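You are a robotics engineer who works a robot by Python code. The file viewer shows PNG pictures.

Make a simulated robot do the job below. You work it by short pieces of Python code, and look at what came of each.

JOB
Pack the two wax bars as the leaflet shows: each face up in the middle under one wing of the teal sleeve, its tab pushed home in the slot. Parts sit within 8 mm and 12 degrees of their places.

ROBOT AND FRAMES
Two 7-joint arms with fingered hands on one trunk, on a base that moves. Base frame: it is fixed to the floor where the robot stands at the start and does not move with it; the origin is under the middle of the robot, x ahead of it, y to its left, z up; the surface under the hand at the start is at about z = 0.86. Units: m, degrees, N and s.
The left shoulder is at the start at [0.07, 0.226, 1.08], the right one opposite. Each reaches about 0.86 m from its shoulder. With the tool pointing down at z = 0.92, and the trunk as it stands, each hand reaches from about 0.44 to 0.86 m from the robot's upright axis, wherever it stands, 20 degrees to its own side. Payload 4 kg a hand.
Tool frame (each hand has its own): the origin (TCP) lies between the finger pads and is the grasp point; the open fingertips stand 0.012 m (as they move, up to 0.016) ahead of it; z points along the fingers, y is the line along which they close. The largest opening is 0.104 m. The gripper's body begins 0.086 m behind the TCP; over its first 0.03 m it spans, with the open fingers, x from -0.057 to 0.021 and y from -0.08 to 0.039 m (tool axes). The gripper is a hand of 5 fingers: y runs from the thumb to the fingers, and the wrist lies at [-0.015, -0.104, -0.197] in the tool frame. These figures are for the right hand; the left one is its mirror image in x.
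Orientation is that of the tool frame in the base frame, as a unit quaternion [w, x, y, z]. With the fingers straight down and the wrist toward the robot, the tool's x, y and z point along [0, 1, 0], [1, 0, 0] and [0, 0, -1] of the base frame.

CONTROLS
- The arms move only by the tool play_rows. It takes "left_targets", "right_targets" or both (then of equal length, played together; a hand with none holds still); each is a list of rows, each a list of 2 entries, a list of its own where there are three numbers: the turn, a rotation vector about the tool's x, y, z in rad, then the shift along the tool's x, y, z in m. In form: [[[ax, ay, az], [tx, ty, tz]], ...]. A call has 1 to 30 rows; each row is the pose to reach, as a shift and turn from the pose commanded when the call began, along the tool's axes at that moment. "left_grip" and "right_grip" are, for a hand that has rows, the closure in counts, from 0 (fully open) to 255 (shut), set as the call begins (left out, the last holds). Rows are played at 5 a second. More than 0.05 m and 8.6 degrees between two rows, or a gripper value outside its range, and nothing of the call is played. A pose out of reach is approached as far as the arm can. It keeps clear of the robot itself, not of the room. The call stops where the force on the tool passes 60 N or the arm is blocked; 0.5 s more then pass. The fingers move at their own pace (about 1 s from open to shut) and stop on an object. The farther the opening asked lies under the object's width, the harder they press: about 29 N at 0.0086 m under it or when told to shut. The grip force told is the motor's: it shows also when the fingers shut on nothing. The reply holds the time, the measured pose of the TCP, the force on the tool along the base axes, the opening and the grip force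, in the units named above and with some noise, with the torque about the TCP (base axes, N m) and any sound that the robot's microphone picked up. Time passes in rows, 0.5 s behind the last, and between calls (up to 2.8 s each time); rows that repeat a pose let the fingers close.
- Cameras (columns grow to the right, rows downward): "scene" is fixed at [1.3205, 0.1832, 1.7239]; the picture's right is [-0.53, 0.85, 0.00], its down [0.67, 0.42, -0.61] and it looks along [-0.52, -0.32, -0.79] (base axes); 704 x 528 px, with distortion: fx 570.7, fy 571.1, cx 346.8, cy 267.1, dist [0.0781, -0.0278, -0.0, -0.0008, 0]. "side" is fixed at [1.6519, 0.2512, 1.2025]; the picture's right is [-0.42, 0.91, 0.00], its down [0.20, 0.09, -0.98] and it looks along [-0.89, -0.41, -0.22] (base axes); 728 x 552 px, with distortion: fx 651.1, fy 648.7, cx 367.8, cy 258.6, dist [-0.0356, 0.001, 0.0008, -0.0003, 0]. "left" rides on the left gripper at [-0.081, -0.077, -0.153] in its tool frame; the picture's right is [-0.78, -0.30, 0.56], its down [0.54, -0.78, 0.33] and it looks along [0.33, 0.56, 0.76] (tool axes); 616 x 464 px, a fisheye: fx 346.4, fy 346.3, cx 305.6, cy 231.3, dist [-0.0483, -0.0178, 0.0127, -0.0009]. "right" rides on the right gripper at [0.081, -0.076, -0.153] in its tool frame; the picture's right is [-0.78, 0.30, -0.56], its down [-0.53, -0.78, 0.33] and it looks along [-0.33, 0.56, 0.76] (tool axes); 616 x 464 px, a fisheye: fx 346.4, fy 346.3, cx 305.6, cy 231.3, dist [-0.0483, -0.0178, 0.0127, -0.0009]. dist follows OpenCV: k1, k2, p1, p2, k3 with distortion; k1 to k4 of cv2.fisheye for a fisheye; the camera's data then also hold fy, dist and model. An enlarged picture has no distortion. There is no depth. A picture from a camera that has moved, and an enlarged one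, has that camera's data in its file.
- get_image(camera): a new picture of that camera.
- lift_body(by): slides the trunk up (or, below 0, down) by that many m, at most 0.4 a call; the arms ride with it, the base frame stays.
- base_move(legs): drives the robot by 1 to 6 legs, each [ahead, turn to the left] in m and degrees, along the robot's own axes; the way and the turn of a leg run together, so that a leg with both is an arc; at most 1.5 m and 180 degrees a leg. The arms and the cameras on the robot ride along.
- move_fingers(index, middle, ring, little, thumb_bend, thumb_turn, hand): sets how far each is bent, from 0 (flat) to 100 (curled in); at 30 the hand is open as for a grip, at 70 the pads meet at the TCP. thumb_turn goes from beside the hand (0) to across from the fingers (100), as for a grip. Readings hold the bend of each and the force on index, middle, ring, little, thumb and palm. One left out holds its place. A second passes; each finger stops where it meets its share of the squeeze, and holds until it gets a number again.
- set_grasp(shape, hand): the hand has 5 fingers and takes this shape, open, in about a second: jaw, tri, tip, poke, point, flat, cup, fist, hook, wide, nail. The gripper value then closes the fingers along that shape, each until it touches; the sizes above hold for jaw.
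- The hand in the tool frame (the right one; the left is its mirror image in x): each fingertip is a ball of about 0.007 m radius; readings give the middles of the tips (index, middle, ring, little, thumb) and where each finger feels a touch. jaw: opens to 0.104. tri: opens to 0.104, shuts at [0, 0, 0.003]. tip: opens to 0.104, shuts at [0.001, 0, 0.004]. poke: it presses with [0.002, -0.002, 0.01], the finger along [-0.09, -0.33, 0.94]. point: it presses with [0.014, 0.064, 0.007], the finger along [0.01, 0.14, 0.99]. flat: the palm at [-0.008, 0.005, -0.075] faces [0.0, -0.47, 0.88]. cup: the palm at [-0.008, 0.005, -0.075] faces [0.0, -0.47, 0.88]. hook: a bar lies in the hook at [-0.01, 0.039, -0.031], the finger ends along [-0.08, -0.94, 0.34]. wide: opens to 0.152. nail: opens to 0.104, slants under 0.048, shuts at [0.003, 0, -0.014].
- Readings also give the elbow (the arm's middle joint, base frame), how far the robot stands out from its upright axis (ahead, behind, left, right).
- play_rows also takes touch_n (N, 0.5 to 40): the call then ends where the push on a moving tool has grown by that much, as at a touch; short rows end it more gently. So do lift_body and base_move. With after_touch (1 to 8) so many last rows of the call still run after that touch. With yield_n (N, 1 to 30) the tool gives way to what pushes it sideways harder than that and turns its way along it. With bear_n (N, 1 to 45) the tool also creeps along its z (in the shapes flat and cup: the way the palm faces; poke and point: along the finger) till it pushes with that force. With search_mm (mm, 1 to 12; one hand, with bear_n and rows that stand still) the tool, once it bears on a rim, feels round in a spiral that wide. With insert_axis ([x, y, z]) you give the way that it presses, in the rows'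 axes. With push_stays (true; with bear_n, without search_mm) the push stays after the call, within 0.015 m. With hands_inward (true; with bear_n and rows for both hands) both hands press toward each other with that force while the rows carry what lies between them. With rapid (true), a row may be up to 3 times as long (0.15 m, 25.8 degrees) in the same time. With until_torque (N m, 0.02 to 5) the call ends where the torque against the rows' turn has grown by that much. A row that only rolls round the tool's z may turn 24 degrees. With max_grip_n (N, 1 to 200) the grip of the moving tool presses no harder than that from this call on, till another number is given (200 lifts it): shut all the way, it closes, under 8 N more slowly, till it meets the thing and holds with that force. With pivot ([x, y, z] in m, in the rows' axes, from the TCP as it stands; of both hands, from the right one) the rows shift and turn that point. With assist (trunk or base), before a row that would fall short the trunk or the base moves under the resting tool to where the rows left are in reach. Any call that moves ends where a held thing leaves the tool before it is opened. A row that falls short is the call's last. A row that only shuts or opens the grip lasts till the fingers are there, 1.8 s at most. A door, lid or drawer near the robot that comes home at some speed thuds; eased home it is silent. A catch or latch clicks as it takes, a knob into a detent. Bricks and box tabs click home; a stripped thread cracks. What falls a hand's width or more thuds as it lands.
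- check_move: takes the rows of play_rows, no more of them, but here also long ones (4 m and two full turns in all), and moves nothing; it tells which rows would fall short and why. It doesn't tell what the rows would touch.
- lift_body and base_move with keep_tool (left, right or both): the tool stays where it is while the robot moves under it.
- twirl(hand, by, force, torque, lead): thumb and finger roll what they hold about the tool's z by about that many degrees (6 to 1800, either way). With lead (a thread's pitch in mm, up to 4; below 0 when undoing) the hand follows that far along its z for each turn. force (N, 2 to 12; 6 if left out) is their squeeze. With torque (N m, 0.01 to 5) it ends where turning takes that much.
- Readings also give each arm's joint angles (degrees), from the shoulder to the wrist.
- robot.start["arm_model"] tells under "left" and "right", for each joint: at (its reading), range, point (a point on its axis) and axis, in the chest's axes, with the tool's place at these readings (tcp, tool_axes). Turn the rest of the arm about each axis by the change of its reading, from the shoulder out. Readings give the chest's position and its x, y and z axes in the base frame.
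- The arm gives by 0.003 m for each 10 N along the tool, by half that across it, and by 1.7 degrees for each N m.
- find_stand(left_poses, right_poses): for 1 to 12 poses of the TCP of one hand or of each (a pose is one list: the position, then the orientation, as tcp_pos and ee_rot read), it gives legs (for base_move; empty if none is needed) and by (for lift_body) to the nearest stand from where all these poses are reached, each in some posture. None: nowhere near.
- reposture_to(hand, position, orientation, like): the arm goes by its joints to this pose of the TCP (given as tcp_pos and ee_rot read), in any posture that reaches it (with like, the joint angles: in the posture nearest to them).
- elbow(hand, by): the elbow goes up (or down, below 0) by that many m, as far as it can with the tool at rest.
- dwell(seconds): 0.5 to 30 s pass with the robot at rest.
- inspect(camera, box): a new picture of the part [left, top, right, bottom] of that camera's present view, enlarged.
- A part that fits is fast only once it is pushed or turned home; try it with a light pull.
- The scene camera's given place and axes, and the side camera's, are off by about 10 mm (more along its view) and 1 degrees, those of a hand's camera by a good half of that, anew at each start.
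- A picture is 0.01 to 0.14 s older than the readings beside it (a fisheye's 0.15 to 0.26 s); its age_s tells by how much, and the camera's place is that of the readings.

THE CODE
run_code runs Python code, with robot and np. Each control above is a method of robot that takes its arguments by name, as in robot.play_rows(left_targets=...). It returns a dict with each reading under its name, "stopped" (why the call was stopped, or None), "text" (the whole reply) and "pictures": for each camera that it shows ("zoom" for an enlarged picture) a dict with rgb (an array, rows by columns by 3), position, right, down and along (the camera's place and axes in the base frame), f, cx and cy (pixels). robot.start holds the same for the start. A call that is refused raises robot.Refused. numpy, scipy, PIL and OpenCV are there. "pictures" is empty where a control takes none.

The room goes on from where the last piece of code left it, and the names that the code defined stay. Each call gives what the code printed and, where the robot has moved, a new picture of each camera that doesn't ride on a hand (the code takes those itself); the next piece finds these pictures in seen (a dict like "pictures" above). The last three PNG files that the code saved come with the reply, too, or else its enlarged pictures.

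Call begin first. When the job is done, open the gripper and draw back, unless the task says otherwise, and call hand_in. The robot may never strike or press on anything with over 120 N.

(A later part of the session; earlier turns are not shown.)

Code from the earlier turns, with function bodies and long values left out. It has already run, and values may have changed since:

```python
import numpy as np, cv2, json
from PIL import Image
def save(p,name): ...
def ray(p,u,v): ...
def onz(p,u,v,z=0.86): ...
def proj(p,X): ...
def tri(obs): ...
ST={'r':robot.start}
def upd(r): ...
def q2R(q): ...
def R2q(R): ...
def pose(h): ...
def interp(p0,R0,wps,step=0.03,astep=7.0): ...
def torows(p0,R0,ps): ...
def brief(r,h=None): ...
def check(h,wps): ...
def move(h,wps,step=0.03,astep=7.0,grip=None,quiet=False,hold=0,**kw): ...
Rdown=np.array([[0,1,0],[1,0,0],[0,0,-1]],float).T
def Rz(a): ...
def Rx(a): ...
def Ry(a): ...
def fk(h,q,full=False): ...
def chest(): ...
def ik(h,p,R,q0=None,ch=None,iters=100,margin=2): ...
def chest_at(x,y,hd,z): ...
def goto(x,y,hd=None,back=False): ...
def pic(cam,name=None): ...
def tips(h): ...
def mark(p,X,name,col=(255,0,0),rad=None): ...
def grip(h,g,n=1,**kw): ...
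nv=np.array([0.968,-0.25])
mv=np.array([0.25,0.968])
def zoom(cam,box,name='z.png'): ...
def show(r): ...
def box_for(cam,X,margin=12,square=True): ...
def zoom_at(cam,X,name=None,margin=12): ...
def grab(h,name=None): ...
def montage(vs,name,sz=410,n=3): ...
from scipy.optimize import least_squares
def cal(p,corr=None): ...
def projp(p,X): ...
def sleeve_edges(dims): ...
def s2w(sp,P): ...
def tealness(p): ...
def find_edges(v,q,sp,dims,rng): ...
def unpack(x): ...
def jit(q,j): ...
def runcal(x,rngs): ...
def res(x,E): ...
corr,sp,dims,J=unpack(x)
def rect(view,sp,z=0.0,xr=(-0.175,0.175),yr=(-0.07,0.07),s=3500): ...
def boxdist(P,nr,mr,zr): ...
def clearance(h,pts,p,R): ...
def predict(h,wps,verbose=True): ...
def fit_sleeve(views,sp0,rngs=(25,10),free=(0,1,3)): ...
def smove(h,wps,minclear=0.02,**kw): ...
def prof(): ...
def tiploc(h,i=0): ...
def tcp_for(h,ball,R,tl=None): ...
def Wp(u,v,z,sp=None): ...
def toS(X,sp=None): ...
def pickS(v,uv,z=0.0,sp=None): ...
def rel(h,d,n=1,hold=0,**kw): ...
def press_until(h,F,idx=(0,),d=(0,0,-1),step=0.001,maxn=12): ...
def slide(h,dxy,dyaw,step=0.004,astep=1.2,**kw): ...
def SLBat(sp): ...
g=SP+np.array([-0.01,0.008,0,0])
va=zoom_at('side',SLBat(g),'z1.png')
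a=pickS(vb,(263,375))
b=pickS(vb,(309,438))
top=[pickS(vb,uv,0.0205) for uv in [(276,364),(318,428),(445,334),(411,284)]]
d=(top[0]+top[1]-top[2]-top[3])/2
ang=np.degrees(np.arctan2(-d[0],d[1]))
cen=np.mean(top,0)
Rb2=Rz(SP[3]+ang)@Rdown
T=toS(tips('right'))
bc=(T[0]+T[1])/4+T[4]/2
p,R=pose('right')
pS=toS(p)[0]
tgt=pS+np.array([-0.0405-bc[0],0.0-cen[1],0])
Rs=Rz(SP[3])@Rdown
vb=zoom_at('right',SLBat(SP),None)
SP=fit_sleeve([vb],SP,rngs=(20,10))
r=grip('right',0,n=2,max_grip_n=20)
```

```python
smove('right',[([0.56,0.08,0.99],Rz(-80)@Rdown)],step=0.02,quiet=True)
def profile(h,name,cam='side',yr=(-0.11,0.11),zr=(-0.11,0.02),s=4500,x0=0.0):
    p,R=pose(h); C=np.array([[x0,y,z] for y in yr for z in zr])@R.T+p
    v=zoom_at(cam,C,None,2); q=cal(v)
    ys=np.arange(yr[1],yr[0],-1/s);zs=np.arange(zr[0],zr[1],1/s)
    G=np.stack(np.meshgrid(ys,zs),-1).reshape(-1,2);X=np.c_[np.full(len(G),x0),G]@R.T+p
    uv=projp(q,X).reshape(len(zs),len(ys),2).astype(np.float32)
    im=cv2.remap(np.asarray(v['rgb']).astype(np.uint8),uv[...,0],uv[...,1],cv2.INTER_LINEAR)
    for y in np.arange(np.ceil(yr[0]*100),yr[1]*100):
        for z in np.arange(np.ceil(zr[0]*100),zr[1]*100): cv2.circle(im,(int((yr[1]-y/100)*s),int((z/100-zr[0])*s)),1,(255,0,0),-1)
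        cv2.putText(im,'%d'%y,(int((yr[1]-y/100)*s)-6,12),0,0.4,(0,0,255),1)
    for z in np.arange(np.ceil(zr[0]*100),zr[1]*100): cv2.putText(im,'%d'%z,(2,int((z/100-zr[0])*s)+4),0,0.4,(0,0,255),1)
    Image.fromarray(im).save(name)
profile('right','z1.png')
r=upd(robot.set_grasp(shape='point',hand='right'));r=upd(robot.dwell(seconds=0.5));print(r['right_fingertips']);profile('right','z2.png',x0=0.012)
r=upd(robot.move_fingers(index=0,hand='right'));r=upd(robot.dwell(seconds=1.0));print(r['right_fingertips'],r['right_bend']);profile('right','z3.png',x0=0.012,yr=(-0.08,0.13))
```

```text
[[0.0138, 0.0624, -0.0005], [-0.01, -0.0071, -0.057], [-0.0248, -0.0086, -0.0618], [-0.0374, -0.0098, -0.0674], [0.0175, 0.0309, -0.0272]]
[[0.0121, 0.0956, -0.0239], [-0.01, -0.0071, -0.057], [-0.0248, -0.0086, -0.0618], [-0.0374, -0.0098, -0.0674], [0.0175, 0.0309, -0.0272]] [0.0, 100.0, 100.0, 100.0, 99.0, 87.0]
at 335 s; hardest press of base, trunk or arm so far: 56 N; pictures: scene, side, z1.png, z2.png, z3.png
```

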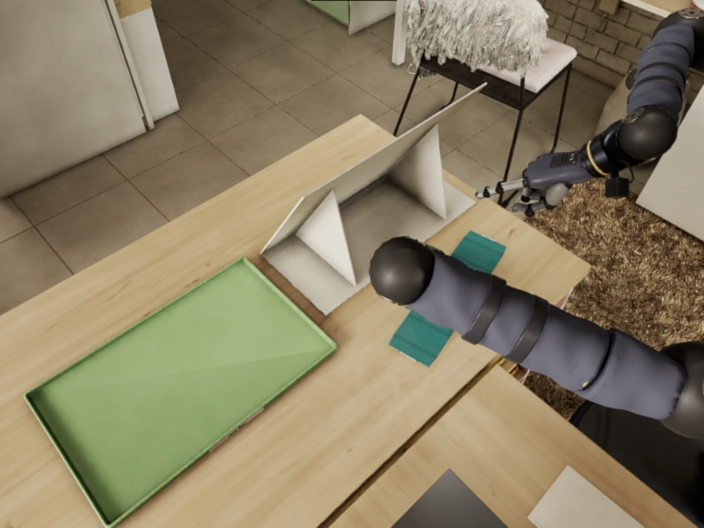

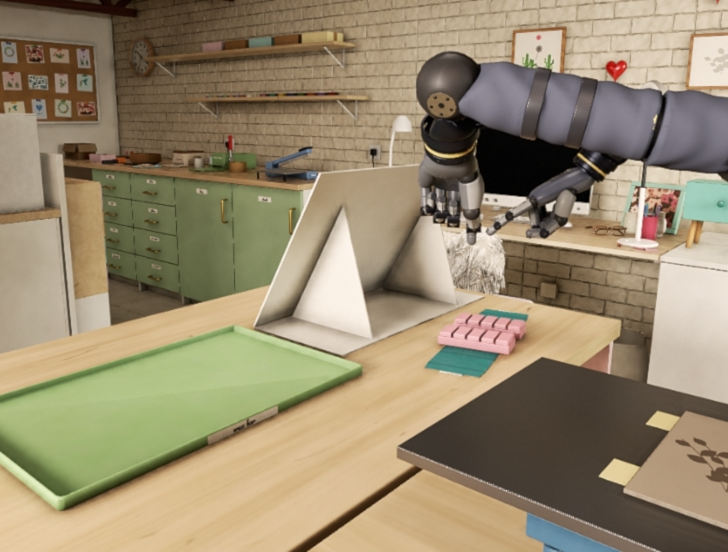

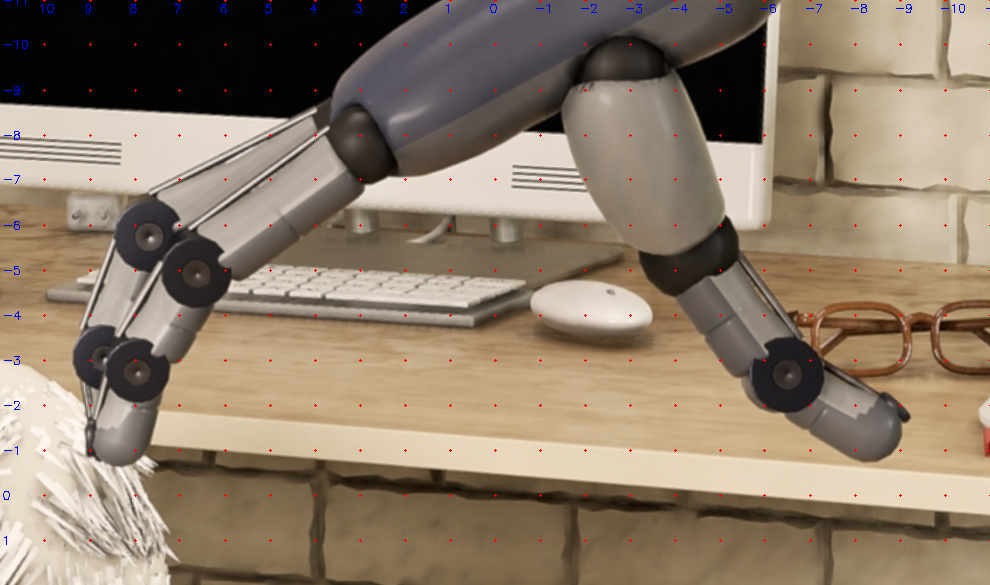

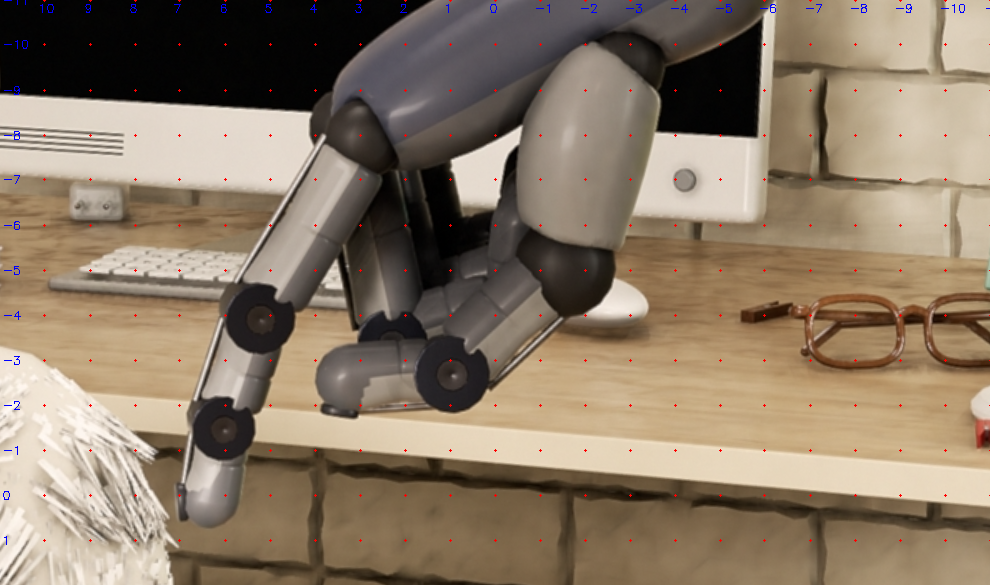

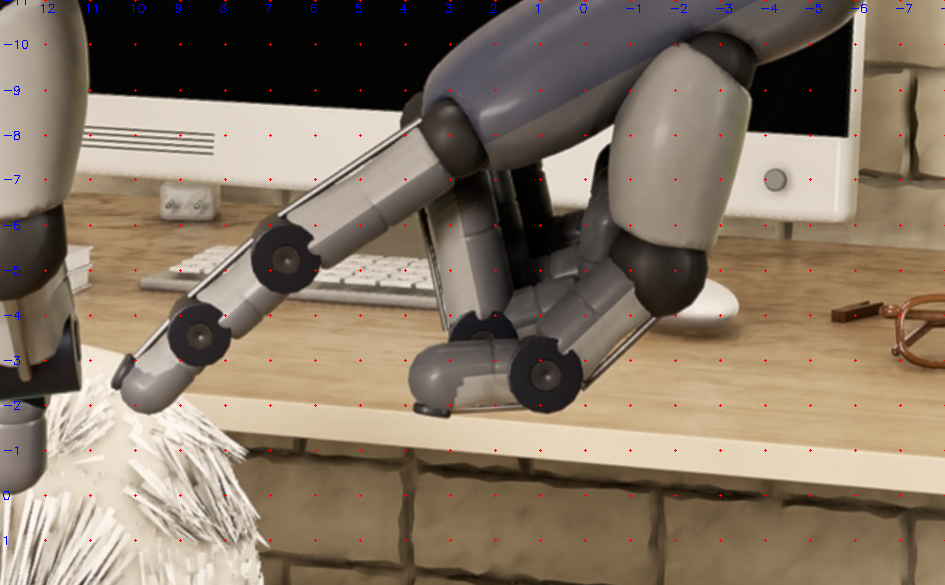

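```python
r=upd(robot.set_grasp(shape='wide',hand='right'));r=grip('right',0,n=3,max_grip_n=20);print(r['right_fingertips'])
va=zoom_at('side',SLBat(SP),None);SP=fit_sleeve([va,vb],SP,rngs=(15,8))
Rs=Rz(SP[3])@Rdown
smove('right',[(Wp(-0.008,0.005,0.06),Rs)],step=0.02,quiet=True)
smove('right',[(Wp(-0.008,0.005,-0.002),Rs)],step=0.006,hold=2);print(toS(tips('right')))
r=press_until('right',3,(0,1,2,4));print(toS(tips('right')),r['right_touch'])
v2=zoom_at('right',SLBat(SP),'z2.png');va=zoom_at('side',SLBat(SP),'z1.png',margin=20)
```

```text
[[0.0062, 0.0836, -0.0143], [-0.0112, 0.0829, -0.0135], [-0.0277, 0.084, -0.0163], [-0.0464, 0.078, -0.0384], [0.0002, -0.0841, -0.0148]]
['side', 'right'] [61, 67] rms 1.56 [ 0.6873  0.0079  0.8624 -0.7406]
t=342.5 stopped=None
 right pos [0.679, 0.0105, 0.8622] q [0.001, 0.713, 0.701, -0.001] F [0.5, -0.8, -0.2] w 0.1513 gf 0.2 ff [0.0, 0.1, 0.1, 0.0, 0.0, 0.1]
 right joints allow a turn about the tool's z of: [120.0, -20.0] | hardest press of base, trunk or arm so far: 56 N | stops so far: 1
[[ 0.0752  0.0084  0.014 ]
 [ 0.0745 -0.009   0.0133]
 [ 0.0755 -0.0255  0.0161]
 [ 0.0694 -0.0441  0.0383]
 [-0.0925  0.0031  0.0146]]
press 9 [0.6769, 0.0114, 0.8533] [0.0, 3.3, 0.0, 0.0, 0.4, 0.0] [-0.1, 0.3, 4.4] None
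[[ 0.0729  0.0092  0.0062]
 [ 0.0728 -0.0089  0.0048]
 [ 0.0731 -0.0246  0.0084]
 [ 0.0668 -0.0432  0.0306]
 [-0.0948  0.0041  0.0046]] [None, [-0.0091, 0.0884, -0.0062], None, None, [0.0002, -0.0846, -0.008]]
at 347 s; hardest press of base, trunk or arm so far: 56 N; pictures: scene, side, z2.png, z1.png
```

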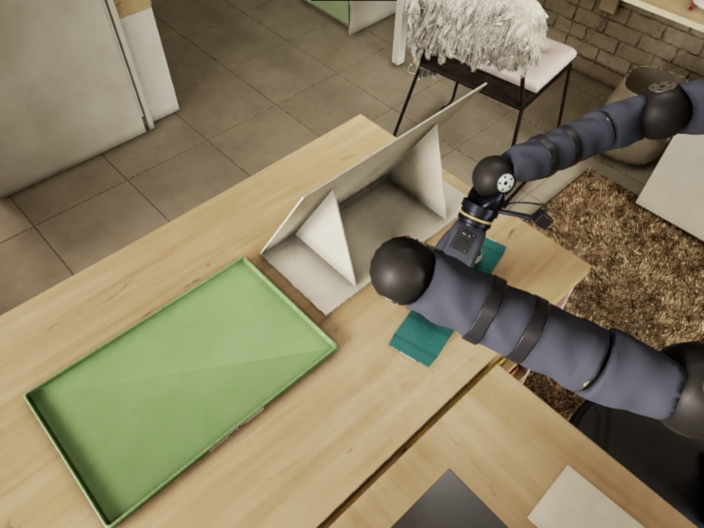

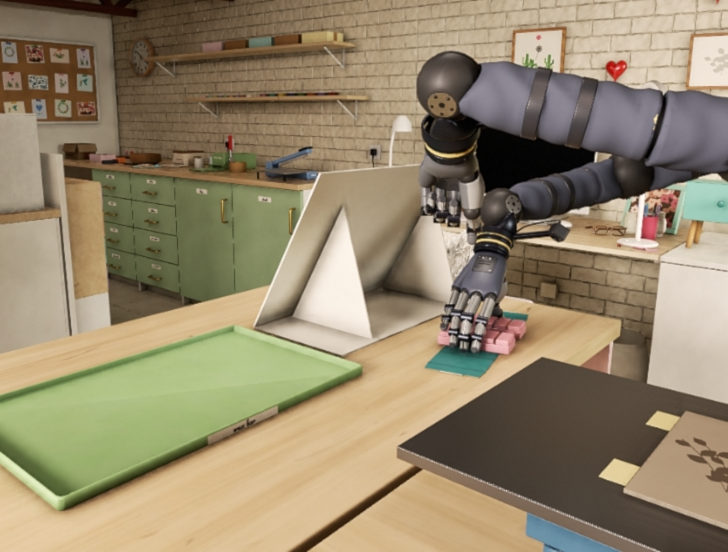

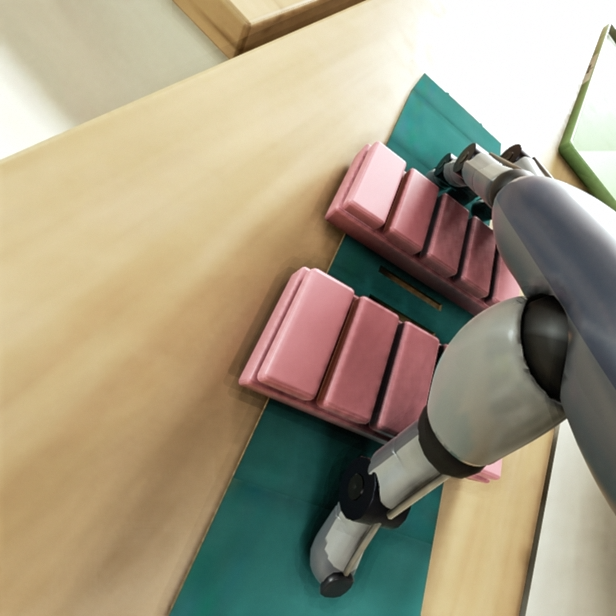

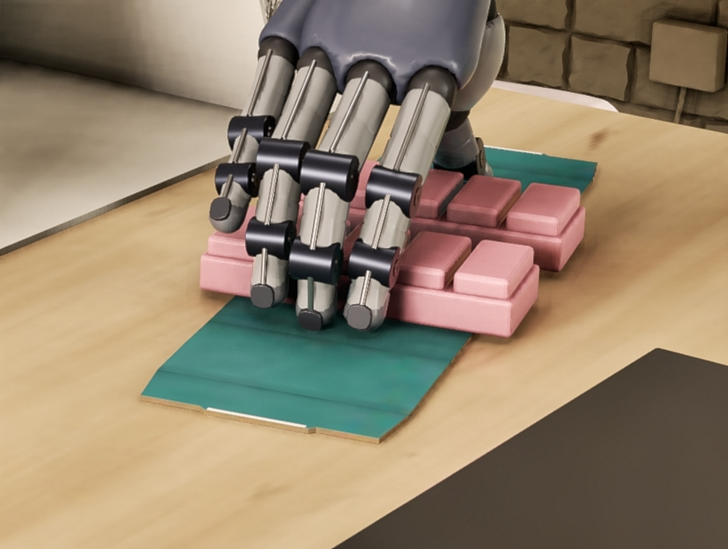

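```python
r=rel('right',(0.002,0,0.005),n=2);print(r['right_bend'])
r=upd(robot.move_fingers(middle=0,ring=0,little=0,hand='right'));print(r['right_bend'],r['right_fingertips'])
r=press_until('right',3,(0,1,2,4));print(toS(tips('right')),r['right_touch'],r['right_fingertips'])
```

```text
[14.0, 17.0, 12.0, 0.0, 0.0, 100.0]
[14.0, 14.0, 5.0, 0.0, 0.0, 100.0] [[0.0062, 0.0836, -0.0143], [-0.0101, 0.0858, -0.0068], [-0.0321, 0.0921, -0.0187], [-0.0538, 0.0781, -0.0384], [0.0002, -0.0841, -0.0148]]
press 7 [0.6797, 0.0122, 0.8522] [1.9, 0.1, 0.0, 0.0, 2.6, 0.0] [0.3, 0.0, 5.1] None
[[ 0.0764  0.0106  0.0052]
 [ 0.099  -0.0064  0.0106]
 [ 0.0893 -0.0277  0.0136]
 [ 0.0701 -0.0503  0.0293]
 [-0.0915  0.0043  0.0054]] [[0.0056, 0.0836, -0.0088], None, None, None, [0.0, -0.0844, -0.0093]] [[0.0064, 0.0841, -0.0152], [-0.0106, 0.1068, -0.0205], [-0.0319, 0.0971, -0.0235], [-0.0545, 0.078, -0.0392], [-0.0001, -0.0837, -0.0159]]
at 353 s; hardest press of base, trunk or arm so far: 56 N; pictures: scene, side
```

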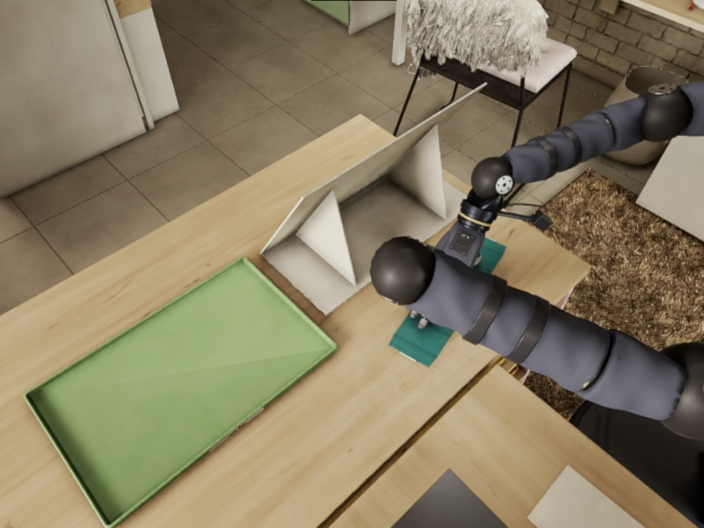

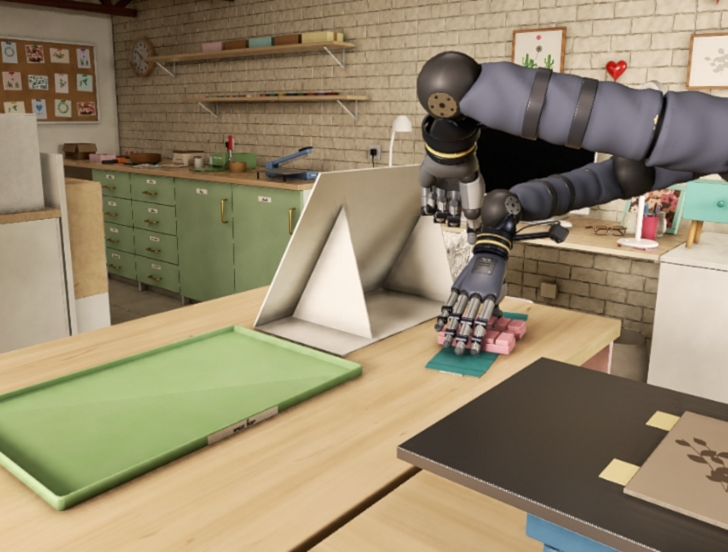

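```python
va=zoom_at('side',SLBat(SP),None);vb=zoom_at('right',SLBat(SP),None);S1_=fit_sleeve([va],SP,rngs=(20,8));S2_=fit_sleeve([vb],SP,rngs=(20,8))
r=slide('right',(-0.008,0.012),1,step=0.002,bear_n=6)
g=SP+np.array([-0.008,0.012,0,1])
va=zoom_at('side',SLBat(g),'z1.png');vb=zoom_at('right',SLBat(g),'z2.png')
S3_=fit_sleeve([va],g,rngs=(40,20,8));S4_=fit_sleeve([vb],g,rngs=(40,20,8));print(S3_-S1_,S4_-S2_)
```

```text
['side'] [49] rms 0.71 [ 0.688   0.0086  0.8624 -0.9254]
['right'] [16] rms 0.42 [ 0.8954  0.0056  0.8624 -0.8694]
t=355.1 stopped=None
 right pos [0.6722, 0.0227, 0.8521] q [0.004, 0.706, 0.708, -0.004] F [2.2, -2.1, 5.4] w 0.1535 gf 3.1 ff [2.2, 0.0, 0.0, 0.0, 3.4, 0.1]
 right joints allow a turn about the tool's z of: [120.0, -20.0] | hardest press of base, trunk or arm so far: 56 N | stops so far: 1
['side'] [48] rms 0.36 [ 0.6818  0.0182  0.8624 -0.1787]
Traceback (most recent call last):
  File "code77", line 6, in <module>
    S3_=fit_sleeve([va],g,rngs=(40,20,8));S4_=fit_sleeve([vb],g,rngs=(40,20,8));print(S3_-S1_,S4_-S2_)
                                              ~~~~~~~~~~^^^^^^^^^^^^^^^^^^^^^^^
  File "code56", line 11, in fit_sleeve
    o=least_squares(f,sp[free],loss='soft_l1',x_scale='jac');sp[free]=o.x
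  File "code56", line 10, in f
    return np.concatenate([((projp(q,W[[a[0] for a in e]])-np.array([a[1] for a in e]))*np.array([a[2] for a in e])).sum(1) for q,e in zip(Q,E) if e])
           ~~~~~~~~~~~~~~^^^^^^^^^^^^^^^^^^^^^^^^^^^^^^^^^^^^^^^^^^^^^^^^^^^^^^^^^^^^^^^^^^^^^^^^^^^^^^^^^^^^^^^^^^^^^^^^^^^^^^^^^^^^^^^^^^^^^^^^^^^^^
ValueError: need at least one array to concatenate
at 355 s; hardest press of base, trunk or arm so far: 56 N; pictures: scene, side, z1.png, z2.png
```

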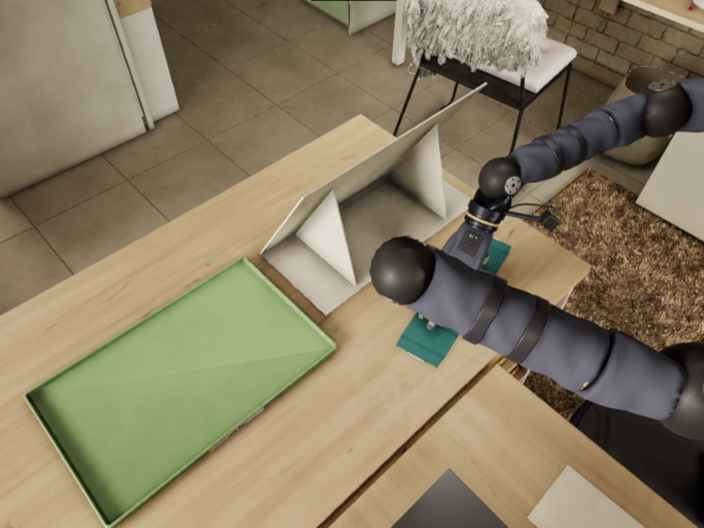

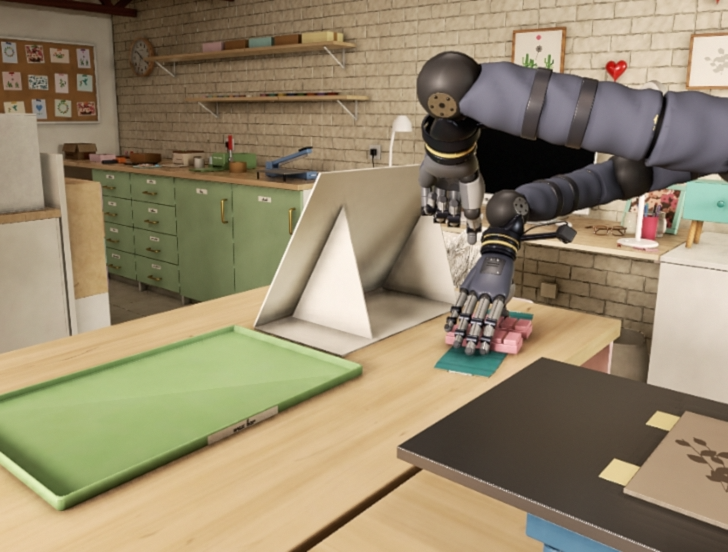

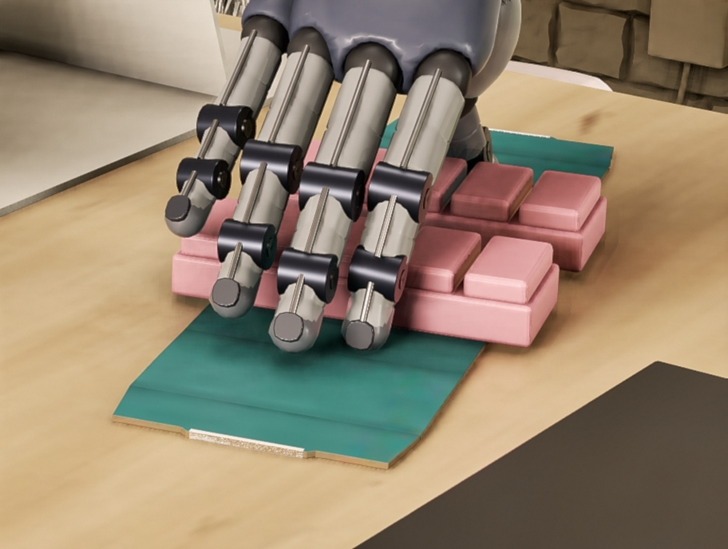

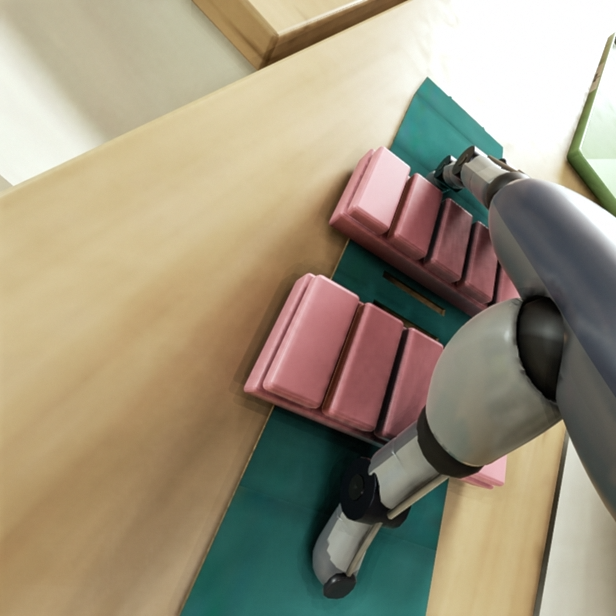

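```python
def fit_sleeve(views,sp0,rngs=(25,10),free=(0,1,3),mask=None,quiet=False):
    sp=np.array(sp0,float);free=list(free);s0=sp.copy()
    for rng in rngs:
        Q=[cal(v) for v in views];P,N=sleeve_edges(dims);E=[[a for a in find_edges(v,q,sp,dims,rng) if mask is None or mask(P[a[0]])] for v,q in zip(views,Q)]
        def f(y):
            s=sp.copy();s[free]=y;W=s2w(s,P)
            return np.concatenate([((projp(q,W[[a[0] for a in e]])-np.array([a[1] for a in e]))*np.array([a[2] for a in e])).sum(1) for q,e in zip(Q,E) if e]+[((s-s0)/np.array([0.005,0.005,0.002,3]))[free]])
        o=least_squares(f,sp[free],loss='soft_l1',x_scale='jac');sp[free]=o.x
    if not quiet: print([v['cam'] for v in views],[len(e) for e in E],'rms %.2f'%np.sqrt(np.mean(o.fun**2)),sp)
    return sp
SP=S3_.copy()
TG=np.array([0.552,0.096,0.8624,30.0])
p,R=pose('right');predict('right',[(p+np.r_[TG[:2]-SP[:2],0],Rz(TG[3]-SP[3])@R)])
for frac,fy in ((0.4,0.25),(0.6,0.5)):
    d=(TG-SP)*np.array([frac,frac,0,fy])
    r=slide('right',d[:2],d[3],step=0.003,astep=0.8,bear_n=6)
    g=SP+d
    va=zoom_at('side',SLBat(g),'z1.png');SP=fit_sleeve([va],g,rngs=(40,20,8));print('lag',SP-g)
    if r['stopped'] or np.linalg.norm((SP-g)[:2])>0.006: break
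vb=zoom_at('right',SLBat(SP),'z2.png')
```

```text
right pred elbow [0.187 0.185 1.081] q [ 66.  26. -80.  80. 102. -66. -64.] err 0.0000 {'press': 0.54, 'bed': 0.356, 'stand': 0.052, 'rib': 0.056}
t=359.7 stopped=None
 right pos [0.6217, 0.0544, 0.8516] q [0.003, 0.658, 0.753, -0.003] F [2.7, -0.8, 6.3] w 0.1539 gf 3.0 ff [2.0, 0.1, 0.1, 0.0, 3.8, 0.0]
 right joints allow a turn about the tool's z of: [160.0, -50.0] | hardest press of base, trunk or arm so far: 56 N | stops so far: 1
['side'] [39] rms 0.78 [0.6344 0.0494 0.8624 6.9954]
lag [ 0.0045  0.0001  0.     -0.3706]
t=364.0 stopped=None
 right pos [0.5726, 0.084, 0.851] q [0.006, 0.58, 0.815, -0.002] F [3.4, -1.6, 7.9] w 0.154 gf 3.9 ff [1.9, 0.1, 0.1, 0.0, 5.4, 0.0]
 right joints allow a turn about the tool's z of: [210.0, -110.0] | hardest press of base, trunk or arm so far: 56 N | stops so far: 1
['side'] [48] rms 0.43 [ 0.5882  0.0784  0.8624 17.6721]
lag [ 0.0033  0.001   0.     -0.8256]
at 364 s; hardest press of base, trunk or arm so far: 56 N; pictures: scene, side, z1.png, z2.png
```

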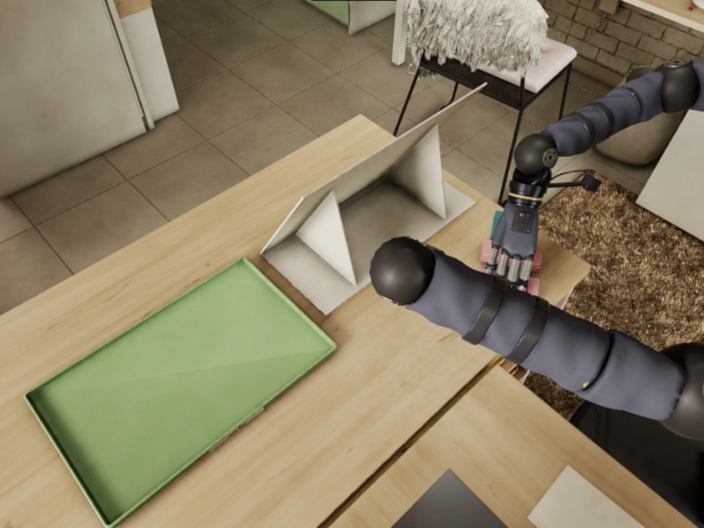

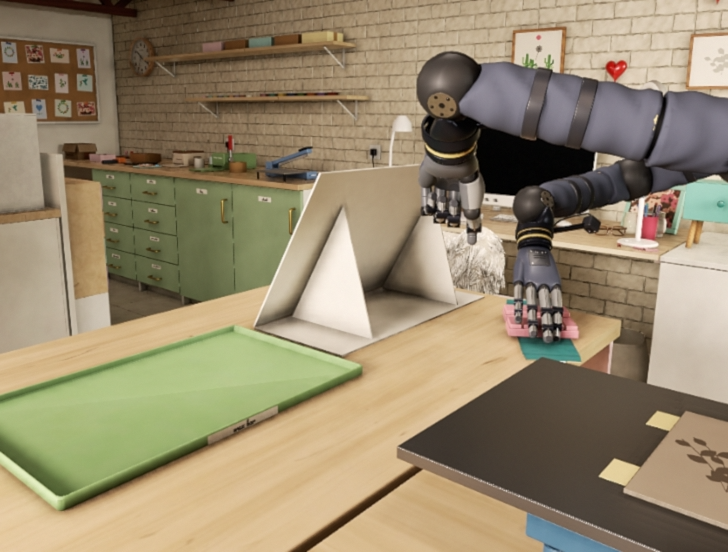

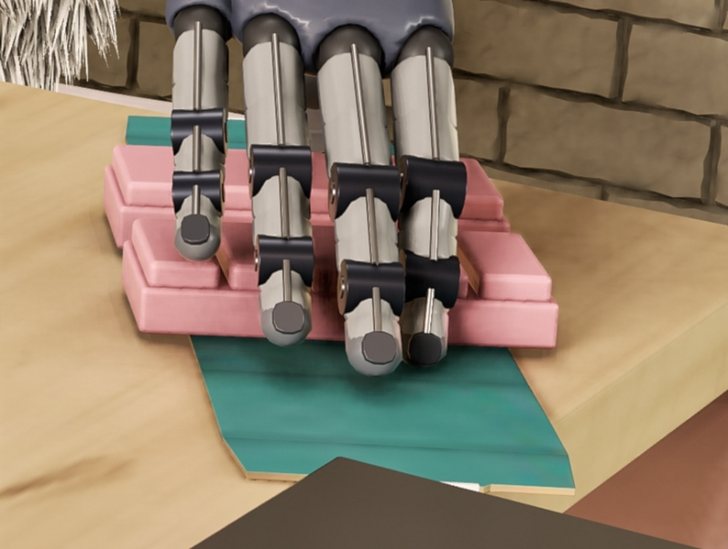

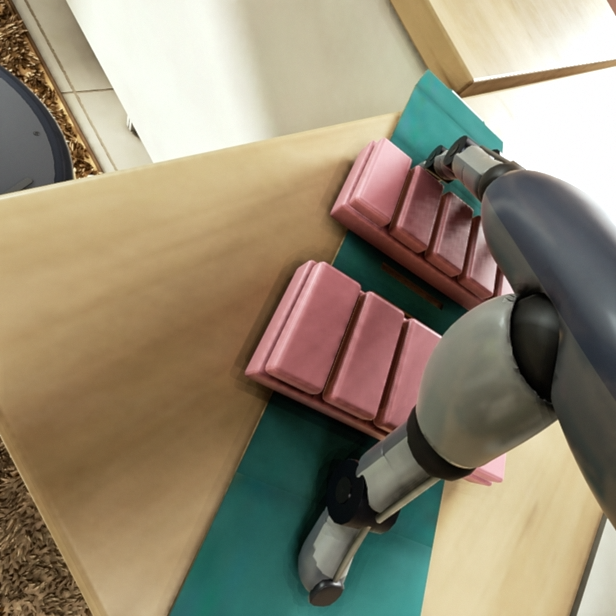

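```python
q=cal(vb)
E1=[onz(q,*uv,0.8605) for uv in [(0,197),(200,155),(395,114)]];E2=[onz(q,*uv,0.8605) for uv in [(0,435),(83,616)]]
qs=cal(va);E3=[onz(qs,*uv,0.8605) for uv in [(560,420),(720,297),(500,182),(720,224),(5,84)]]
for X in E1+E2+E3: print(X,(X[:2]@nv).round(4),(X[:2]@mv).round(4))
print(toS(tips('right'))[[0,4]])
r=rel('right',(0,0,0.005),n=2)
a=Rz(SP[3])@np.array([1,0,0]);T=toS(tips('right'));du=0.078-T[0,0]
r=rel('right',a*du,n=3);r=press_until('right',4,(0,4));print(toS(tips('right'))[[0,4]],r['right_touch'])
```

```text
[0.5027 0.1986 0.8605] 0.437 0.318
[0.5588 0.1837 0.8605] 0.495 0.3175
[0.6727 0.1534 0.8605] 0.6128 0.3167
[0.4674 0.146  0.8605] 0.416 0.2582
[0.4539 0.1003 0.8605] 0.4143 0.2106
[0.6756 0.1546 0.8605] 0.6154 0.3186
[0.5527 0.1832 0.8605] 0.4892 0.3156
[0.4646 0.1119 0.8605] 0.4217 0.2245
[0.4801 0.1774 0.8605] 0.4204 0.2917
[ 0.4211 -0.0546  0.8605] 0.4212 0.0524
[[ 0.0703  0.0171  0.0053]
 [-0.0966  0.0076  0.0045]]
press 11 [0.5797, 0.0853, 0.8544] [0.3, 0.0, 0.0, 0.0, 4.3, 0.1] [-2.0, -1.0, 4.6] None
[[ 0.0773  0.0173  0.0058]
 [-0.09    0.0074  0.008 ]] [[0.0061, 0.0829, -0.0082], None, None, None, [-0.0019, -0.0552, -0.0276]]
at 372 s; hardest press of base, trunk or arm so far: 56 N; pictures: scene, side
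```

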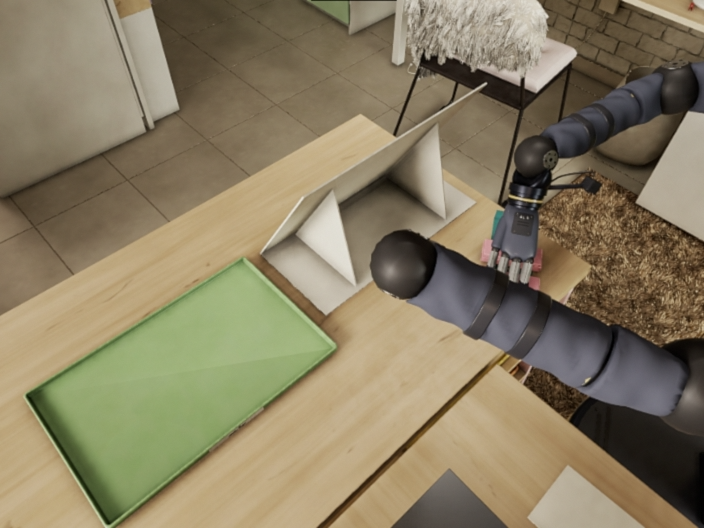

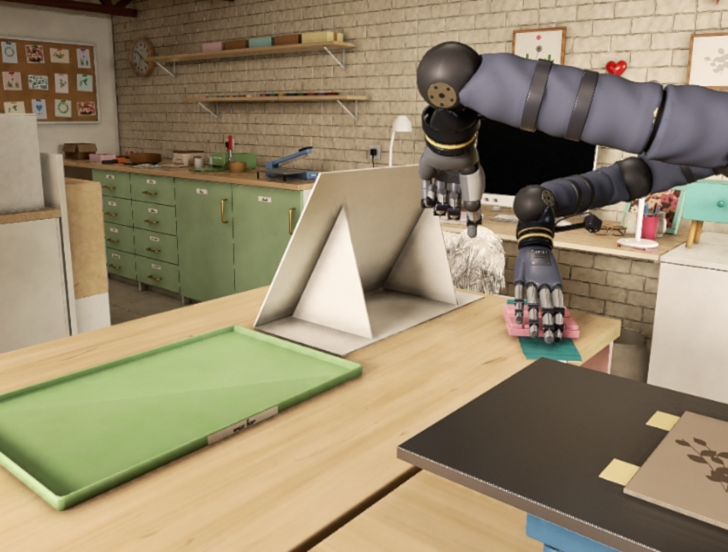

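```python
brief(ST['r']);print(ST['r']['chest position'],ST['r']['chest axes'])
r=rel('right',(0,0,0.006),n=2)
b=Rz(SP[3])@np.array([0,1,0])
r=rel('right',-a*0.004-b*0.008,n=4);r=press_until('right',4,(0,4));print(toS(tips('right'))[[0,4]],r['right_touch'])
vb=zoom_at('right',SLBat(SP),'z2.png')
```

```text
t=371.7 stopped=None
 left pos [0.8602, 0.0149, 1.0491] q [0.001, 0.793, -0.61, 0.0] F [-0.1, -0.2, 0.0] w 0.0 gf 0.0 ff [0.1, 0.0, 0.0, 0.1, 0.1, 0.0]
 right pos [0.5797, 0.0853, 0.8544] q [0.004, 0.58, 0.815, -0.002] F [-2.0, -1.0, 4.6] w 0.1523 gf 2.0 ff [0.3, 0.0, 0.0, 0.0, 4.3, 0.1]
 right joints allow a turn about the tool's z of: [210.0, -110.0] | hardest press of base, trunk or arm so far: 56 N | stops so far: 1
[0.4571, 0.6009, 1.2123] [[0.2152, -0.9766, 0.0002], [0.9766, 0.2152, 0.0001], [-0.0002, 0.0002, 1.0]]
press 6 [0.5779, 0.0772, 0.8647] [0.0, 0.0, 0.0, 0.1, 0.1, 0.1] [-1.5, -0.7, 0.4] stopped in row 1 (right hand): the held thing left the tool; the commanded pose is now the measured one
Traceback (most recent call last):
  File "code80", line 5, in <module>
    r=rel('right',-a*0.004-b*0.008,n=4);r=press_until('right',4,(0,4));print(toS(tips('right'))[[0,4]],r['right_touch'])
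                                                                                                       ~^^^^^^^^^^^^^^^
KeyError: 'right_touch'
at 376 s; hardest press of base, trunk or arm so far: 56 N; pictures: scene, side
```

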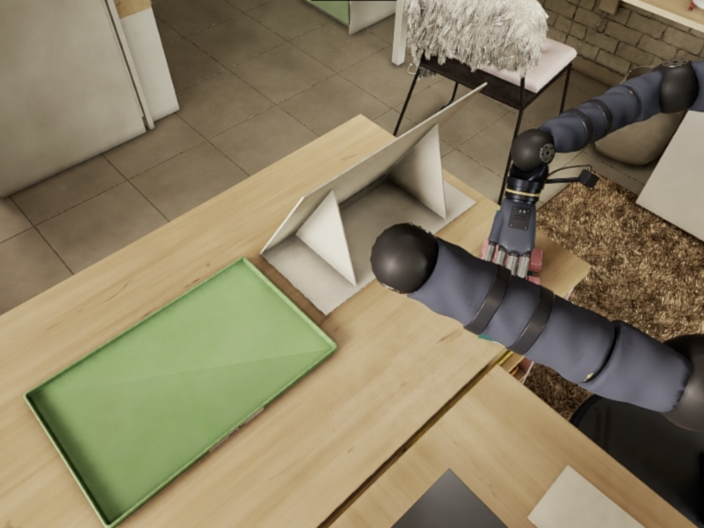

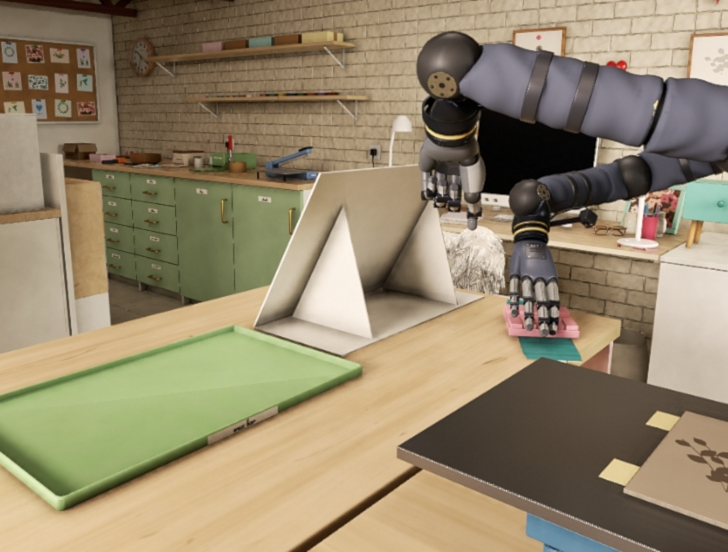

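```python
print(toS(tips('right'))[[0,4]])
r=rel('right',(0,0,-0.008),n=4);print(r['stopped'])
r=press_until('right',4,(0,4));print(toS(tips('right'))[[0,4]],r.get('right_touch'))
vb=zoom_at('right',SLBat(SP),'z2.png')
```

```text
[[ 0.0731  0.0101  0.0163]
 [-0.0942  0.0002  0.0182]]
None
press 5 [0.5803, 0.077, 0.8525] [1.9, 0.1, 0.0, 0.1, 2.4, 0.0] [-0.2, 0.8, 4.5] None
[[ 0.0758  0.0095  0.0049]
 [-0.0919 -0.0007  0.006 ]] [[0.0061, 0.0829, -0.0093], None, None, None, [0.0, -0.0841, -0.0101]]
at 380 s; hardest press of base, trunk or arm so far: 56 N; pictures: scene, side, z2.png
```

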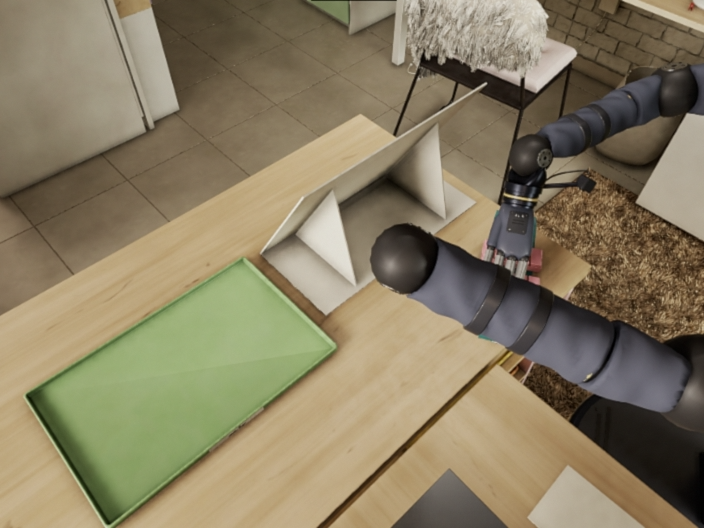

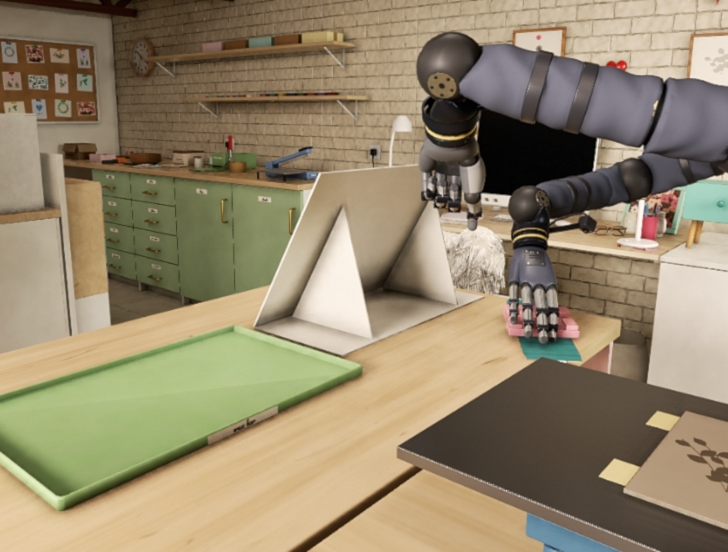

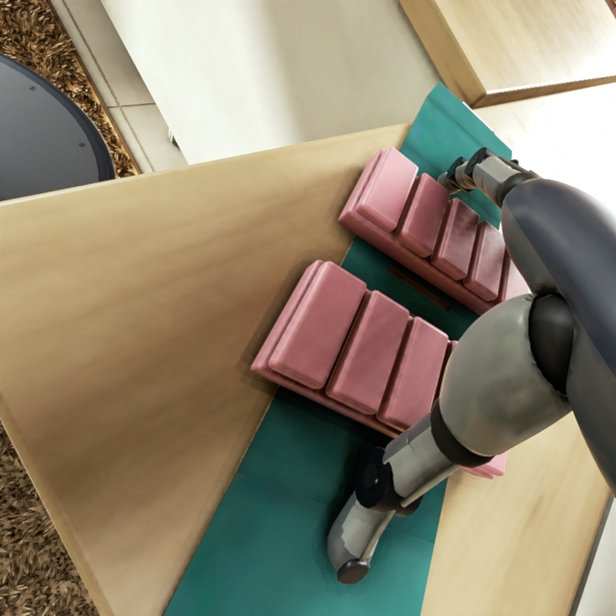

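```python
TG=np.array([0.5477,0.0935,0.8624,30.5])
va=zoom_at('side',SLBat(SP),None);SP=fit_sleeve([va],SP,rngs=(20,8))
for frac in (0.55,1.08):
    d=(TG-SP)*frac
    r=slide('right',d[:2],d[3],step=0.002,astep=0.7,bear_n=6)
    g=SP+d
    va=zoom_at('side',SLBat(g),'z1.png');SP=fit_sleeve([va],g,rngs=(30,15,8));print('lag',SP-g)
    if r['stopped'] or np.linalg.norm((SP-g)[:2])>0.006: break
r=rel('right',(0,0,0.012),n=4);print(r['stopped'])
r=rel('right',(0,0,0.07),n=7);print(r['stopped'])
if r['stopped']: r=rel('right',(0,0,0.06),n=7);print(r['stopped'])
r=upd(robot.set_grasp(shape='point',hand='right'))
smove('right',[([0.46,0.10,1.0],Rz(-10)@Rdown)],step=0.02)
vb=zoom_at('right',SLBat(SP),'z2.png');va=zoom_at('side',SLBat(SP),'z1.png')
SP=fit_sleeve([va,vb],SP,rngs=(20,8))
Image.fromarray(rect(vb,SP)).save('m.png')
```

```text
['side'] [44] rms 0.48 [ 0.5866  0.079   0.8624 17.6611]
t=383.0 stopped=None
 right pos [0.5606, 0.0841, 0.8524] q [0.006, 0.53, 0.848, -0.002] F [2.0, 0.0, 6.3] w 0.1534 gf 3.5 ff [1.8, 0.0, 0.0, 0.1, 4.4, 0.1]
 right joints allow a turn about the tool's z of: [220.0, -110.0] | hardest press of base, trunk or arm so far: 56 N | stops so far: 1
['side'] [50] rms 0.39 [ 0.5685  0.0871  0.8624 24.3034]
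lag [ 0.0033  0.0001  0.     -0.4191]
t=385.8 stopped=None
 right pos [0.5371, 0.0905, 0.8531] q [0.005, 0.48, 0.877, -0.003] F [1.9, -0.8, 5.7] w 0.1538 gf 2.9 ff [2.6, 0.1, 0.1, 0.0, 3.0, 0.0]
 right joints allow a turn about the tool's z of: [220.0, -110.0] | hardest press of base, trunk or arm so far: 56 N | stops so far: 1
['side'] [47] rms 0.62 [ 0.5477  0.0937  0.8624 30.2367]
lag [ 0.0017 -0.0003  0.     -0.759 ]
stopped in row 4 (right hand): the held thing left the tool; the commanded pose is now the measured one
None
t=392.3 stopped=None
 right pos [0.4606, 0.1008, 1.0003] q [0.001, 0.765, 0.644, 0.003] F [0.5, -0.3, 0.4] w 0.0959 gf 0.1 ff [0.0, 0.0, 0.0, 0.0, 0.0, 0.0]
 right joints allow a turn about the tool's z of: [160.0, -170.0] | hardest press of base, trunk or arm so far: 56 N | stops so far: 1
['side', 'right'] [56, 67] rms 1.83 [ 0.5453  0.0932  0.8624 30.0487]
at 392 s; hardest press of base, trunk or arm so far: 56 N; pictures: scene, side, z2.png, z1.png, m.png
```

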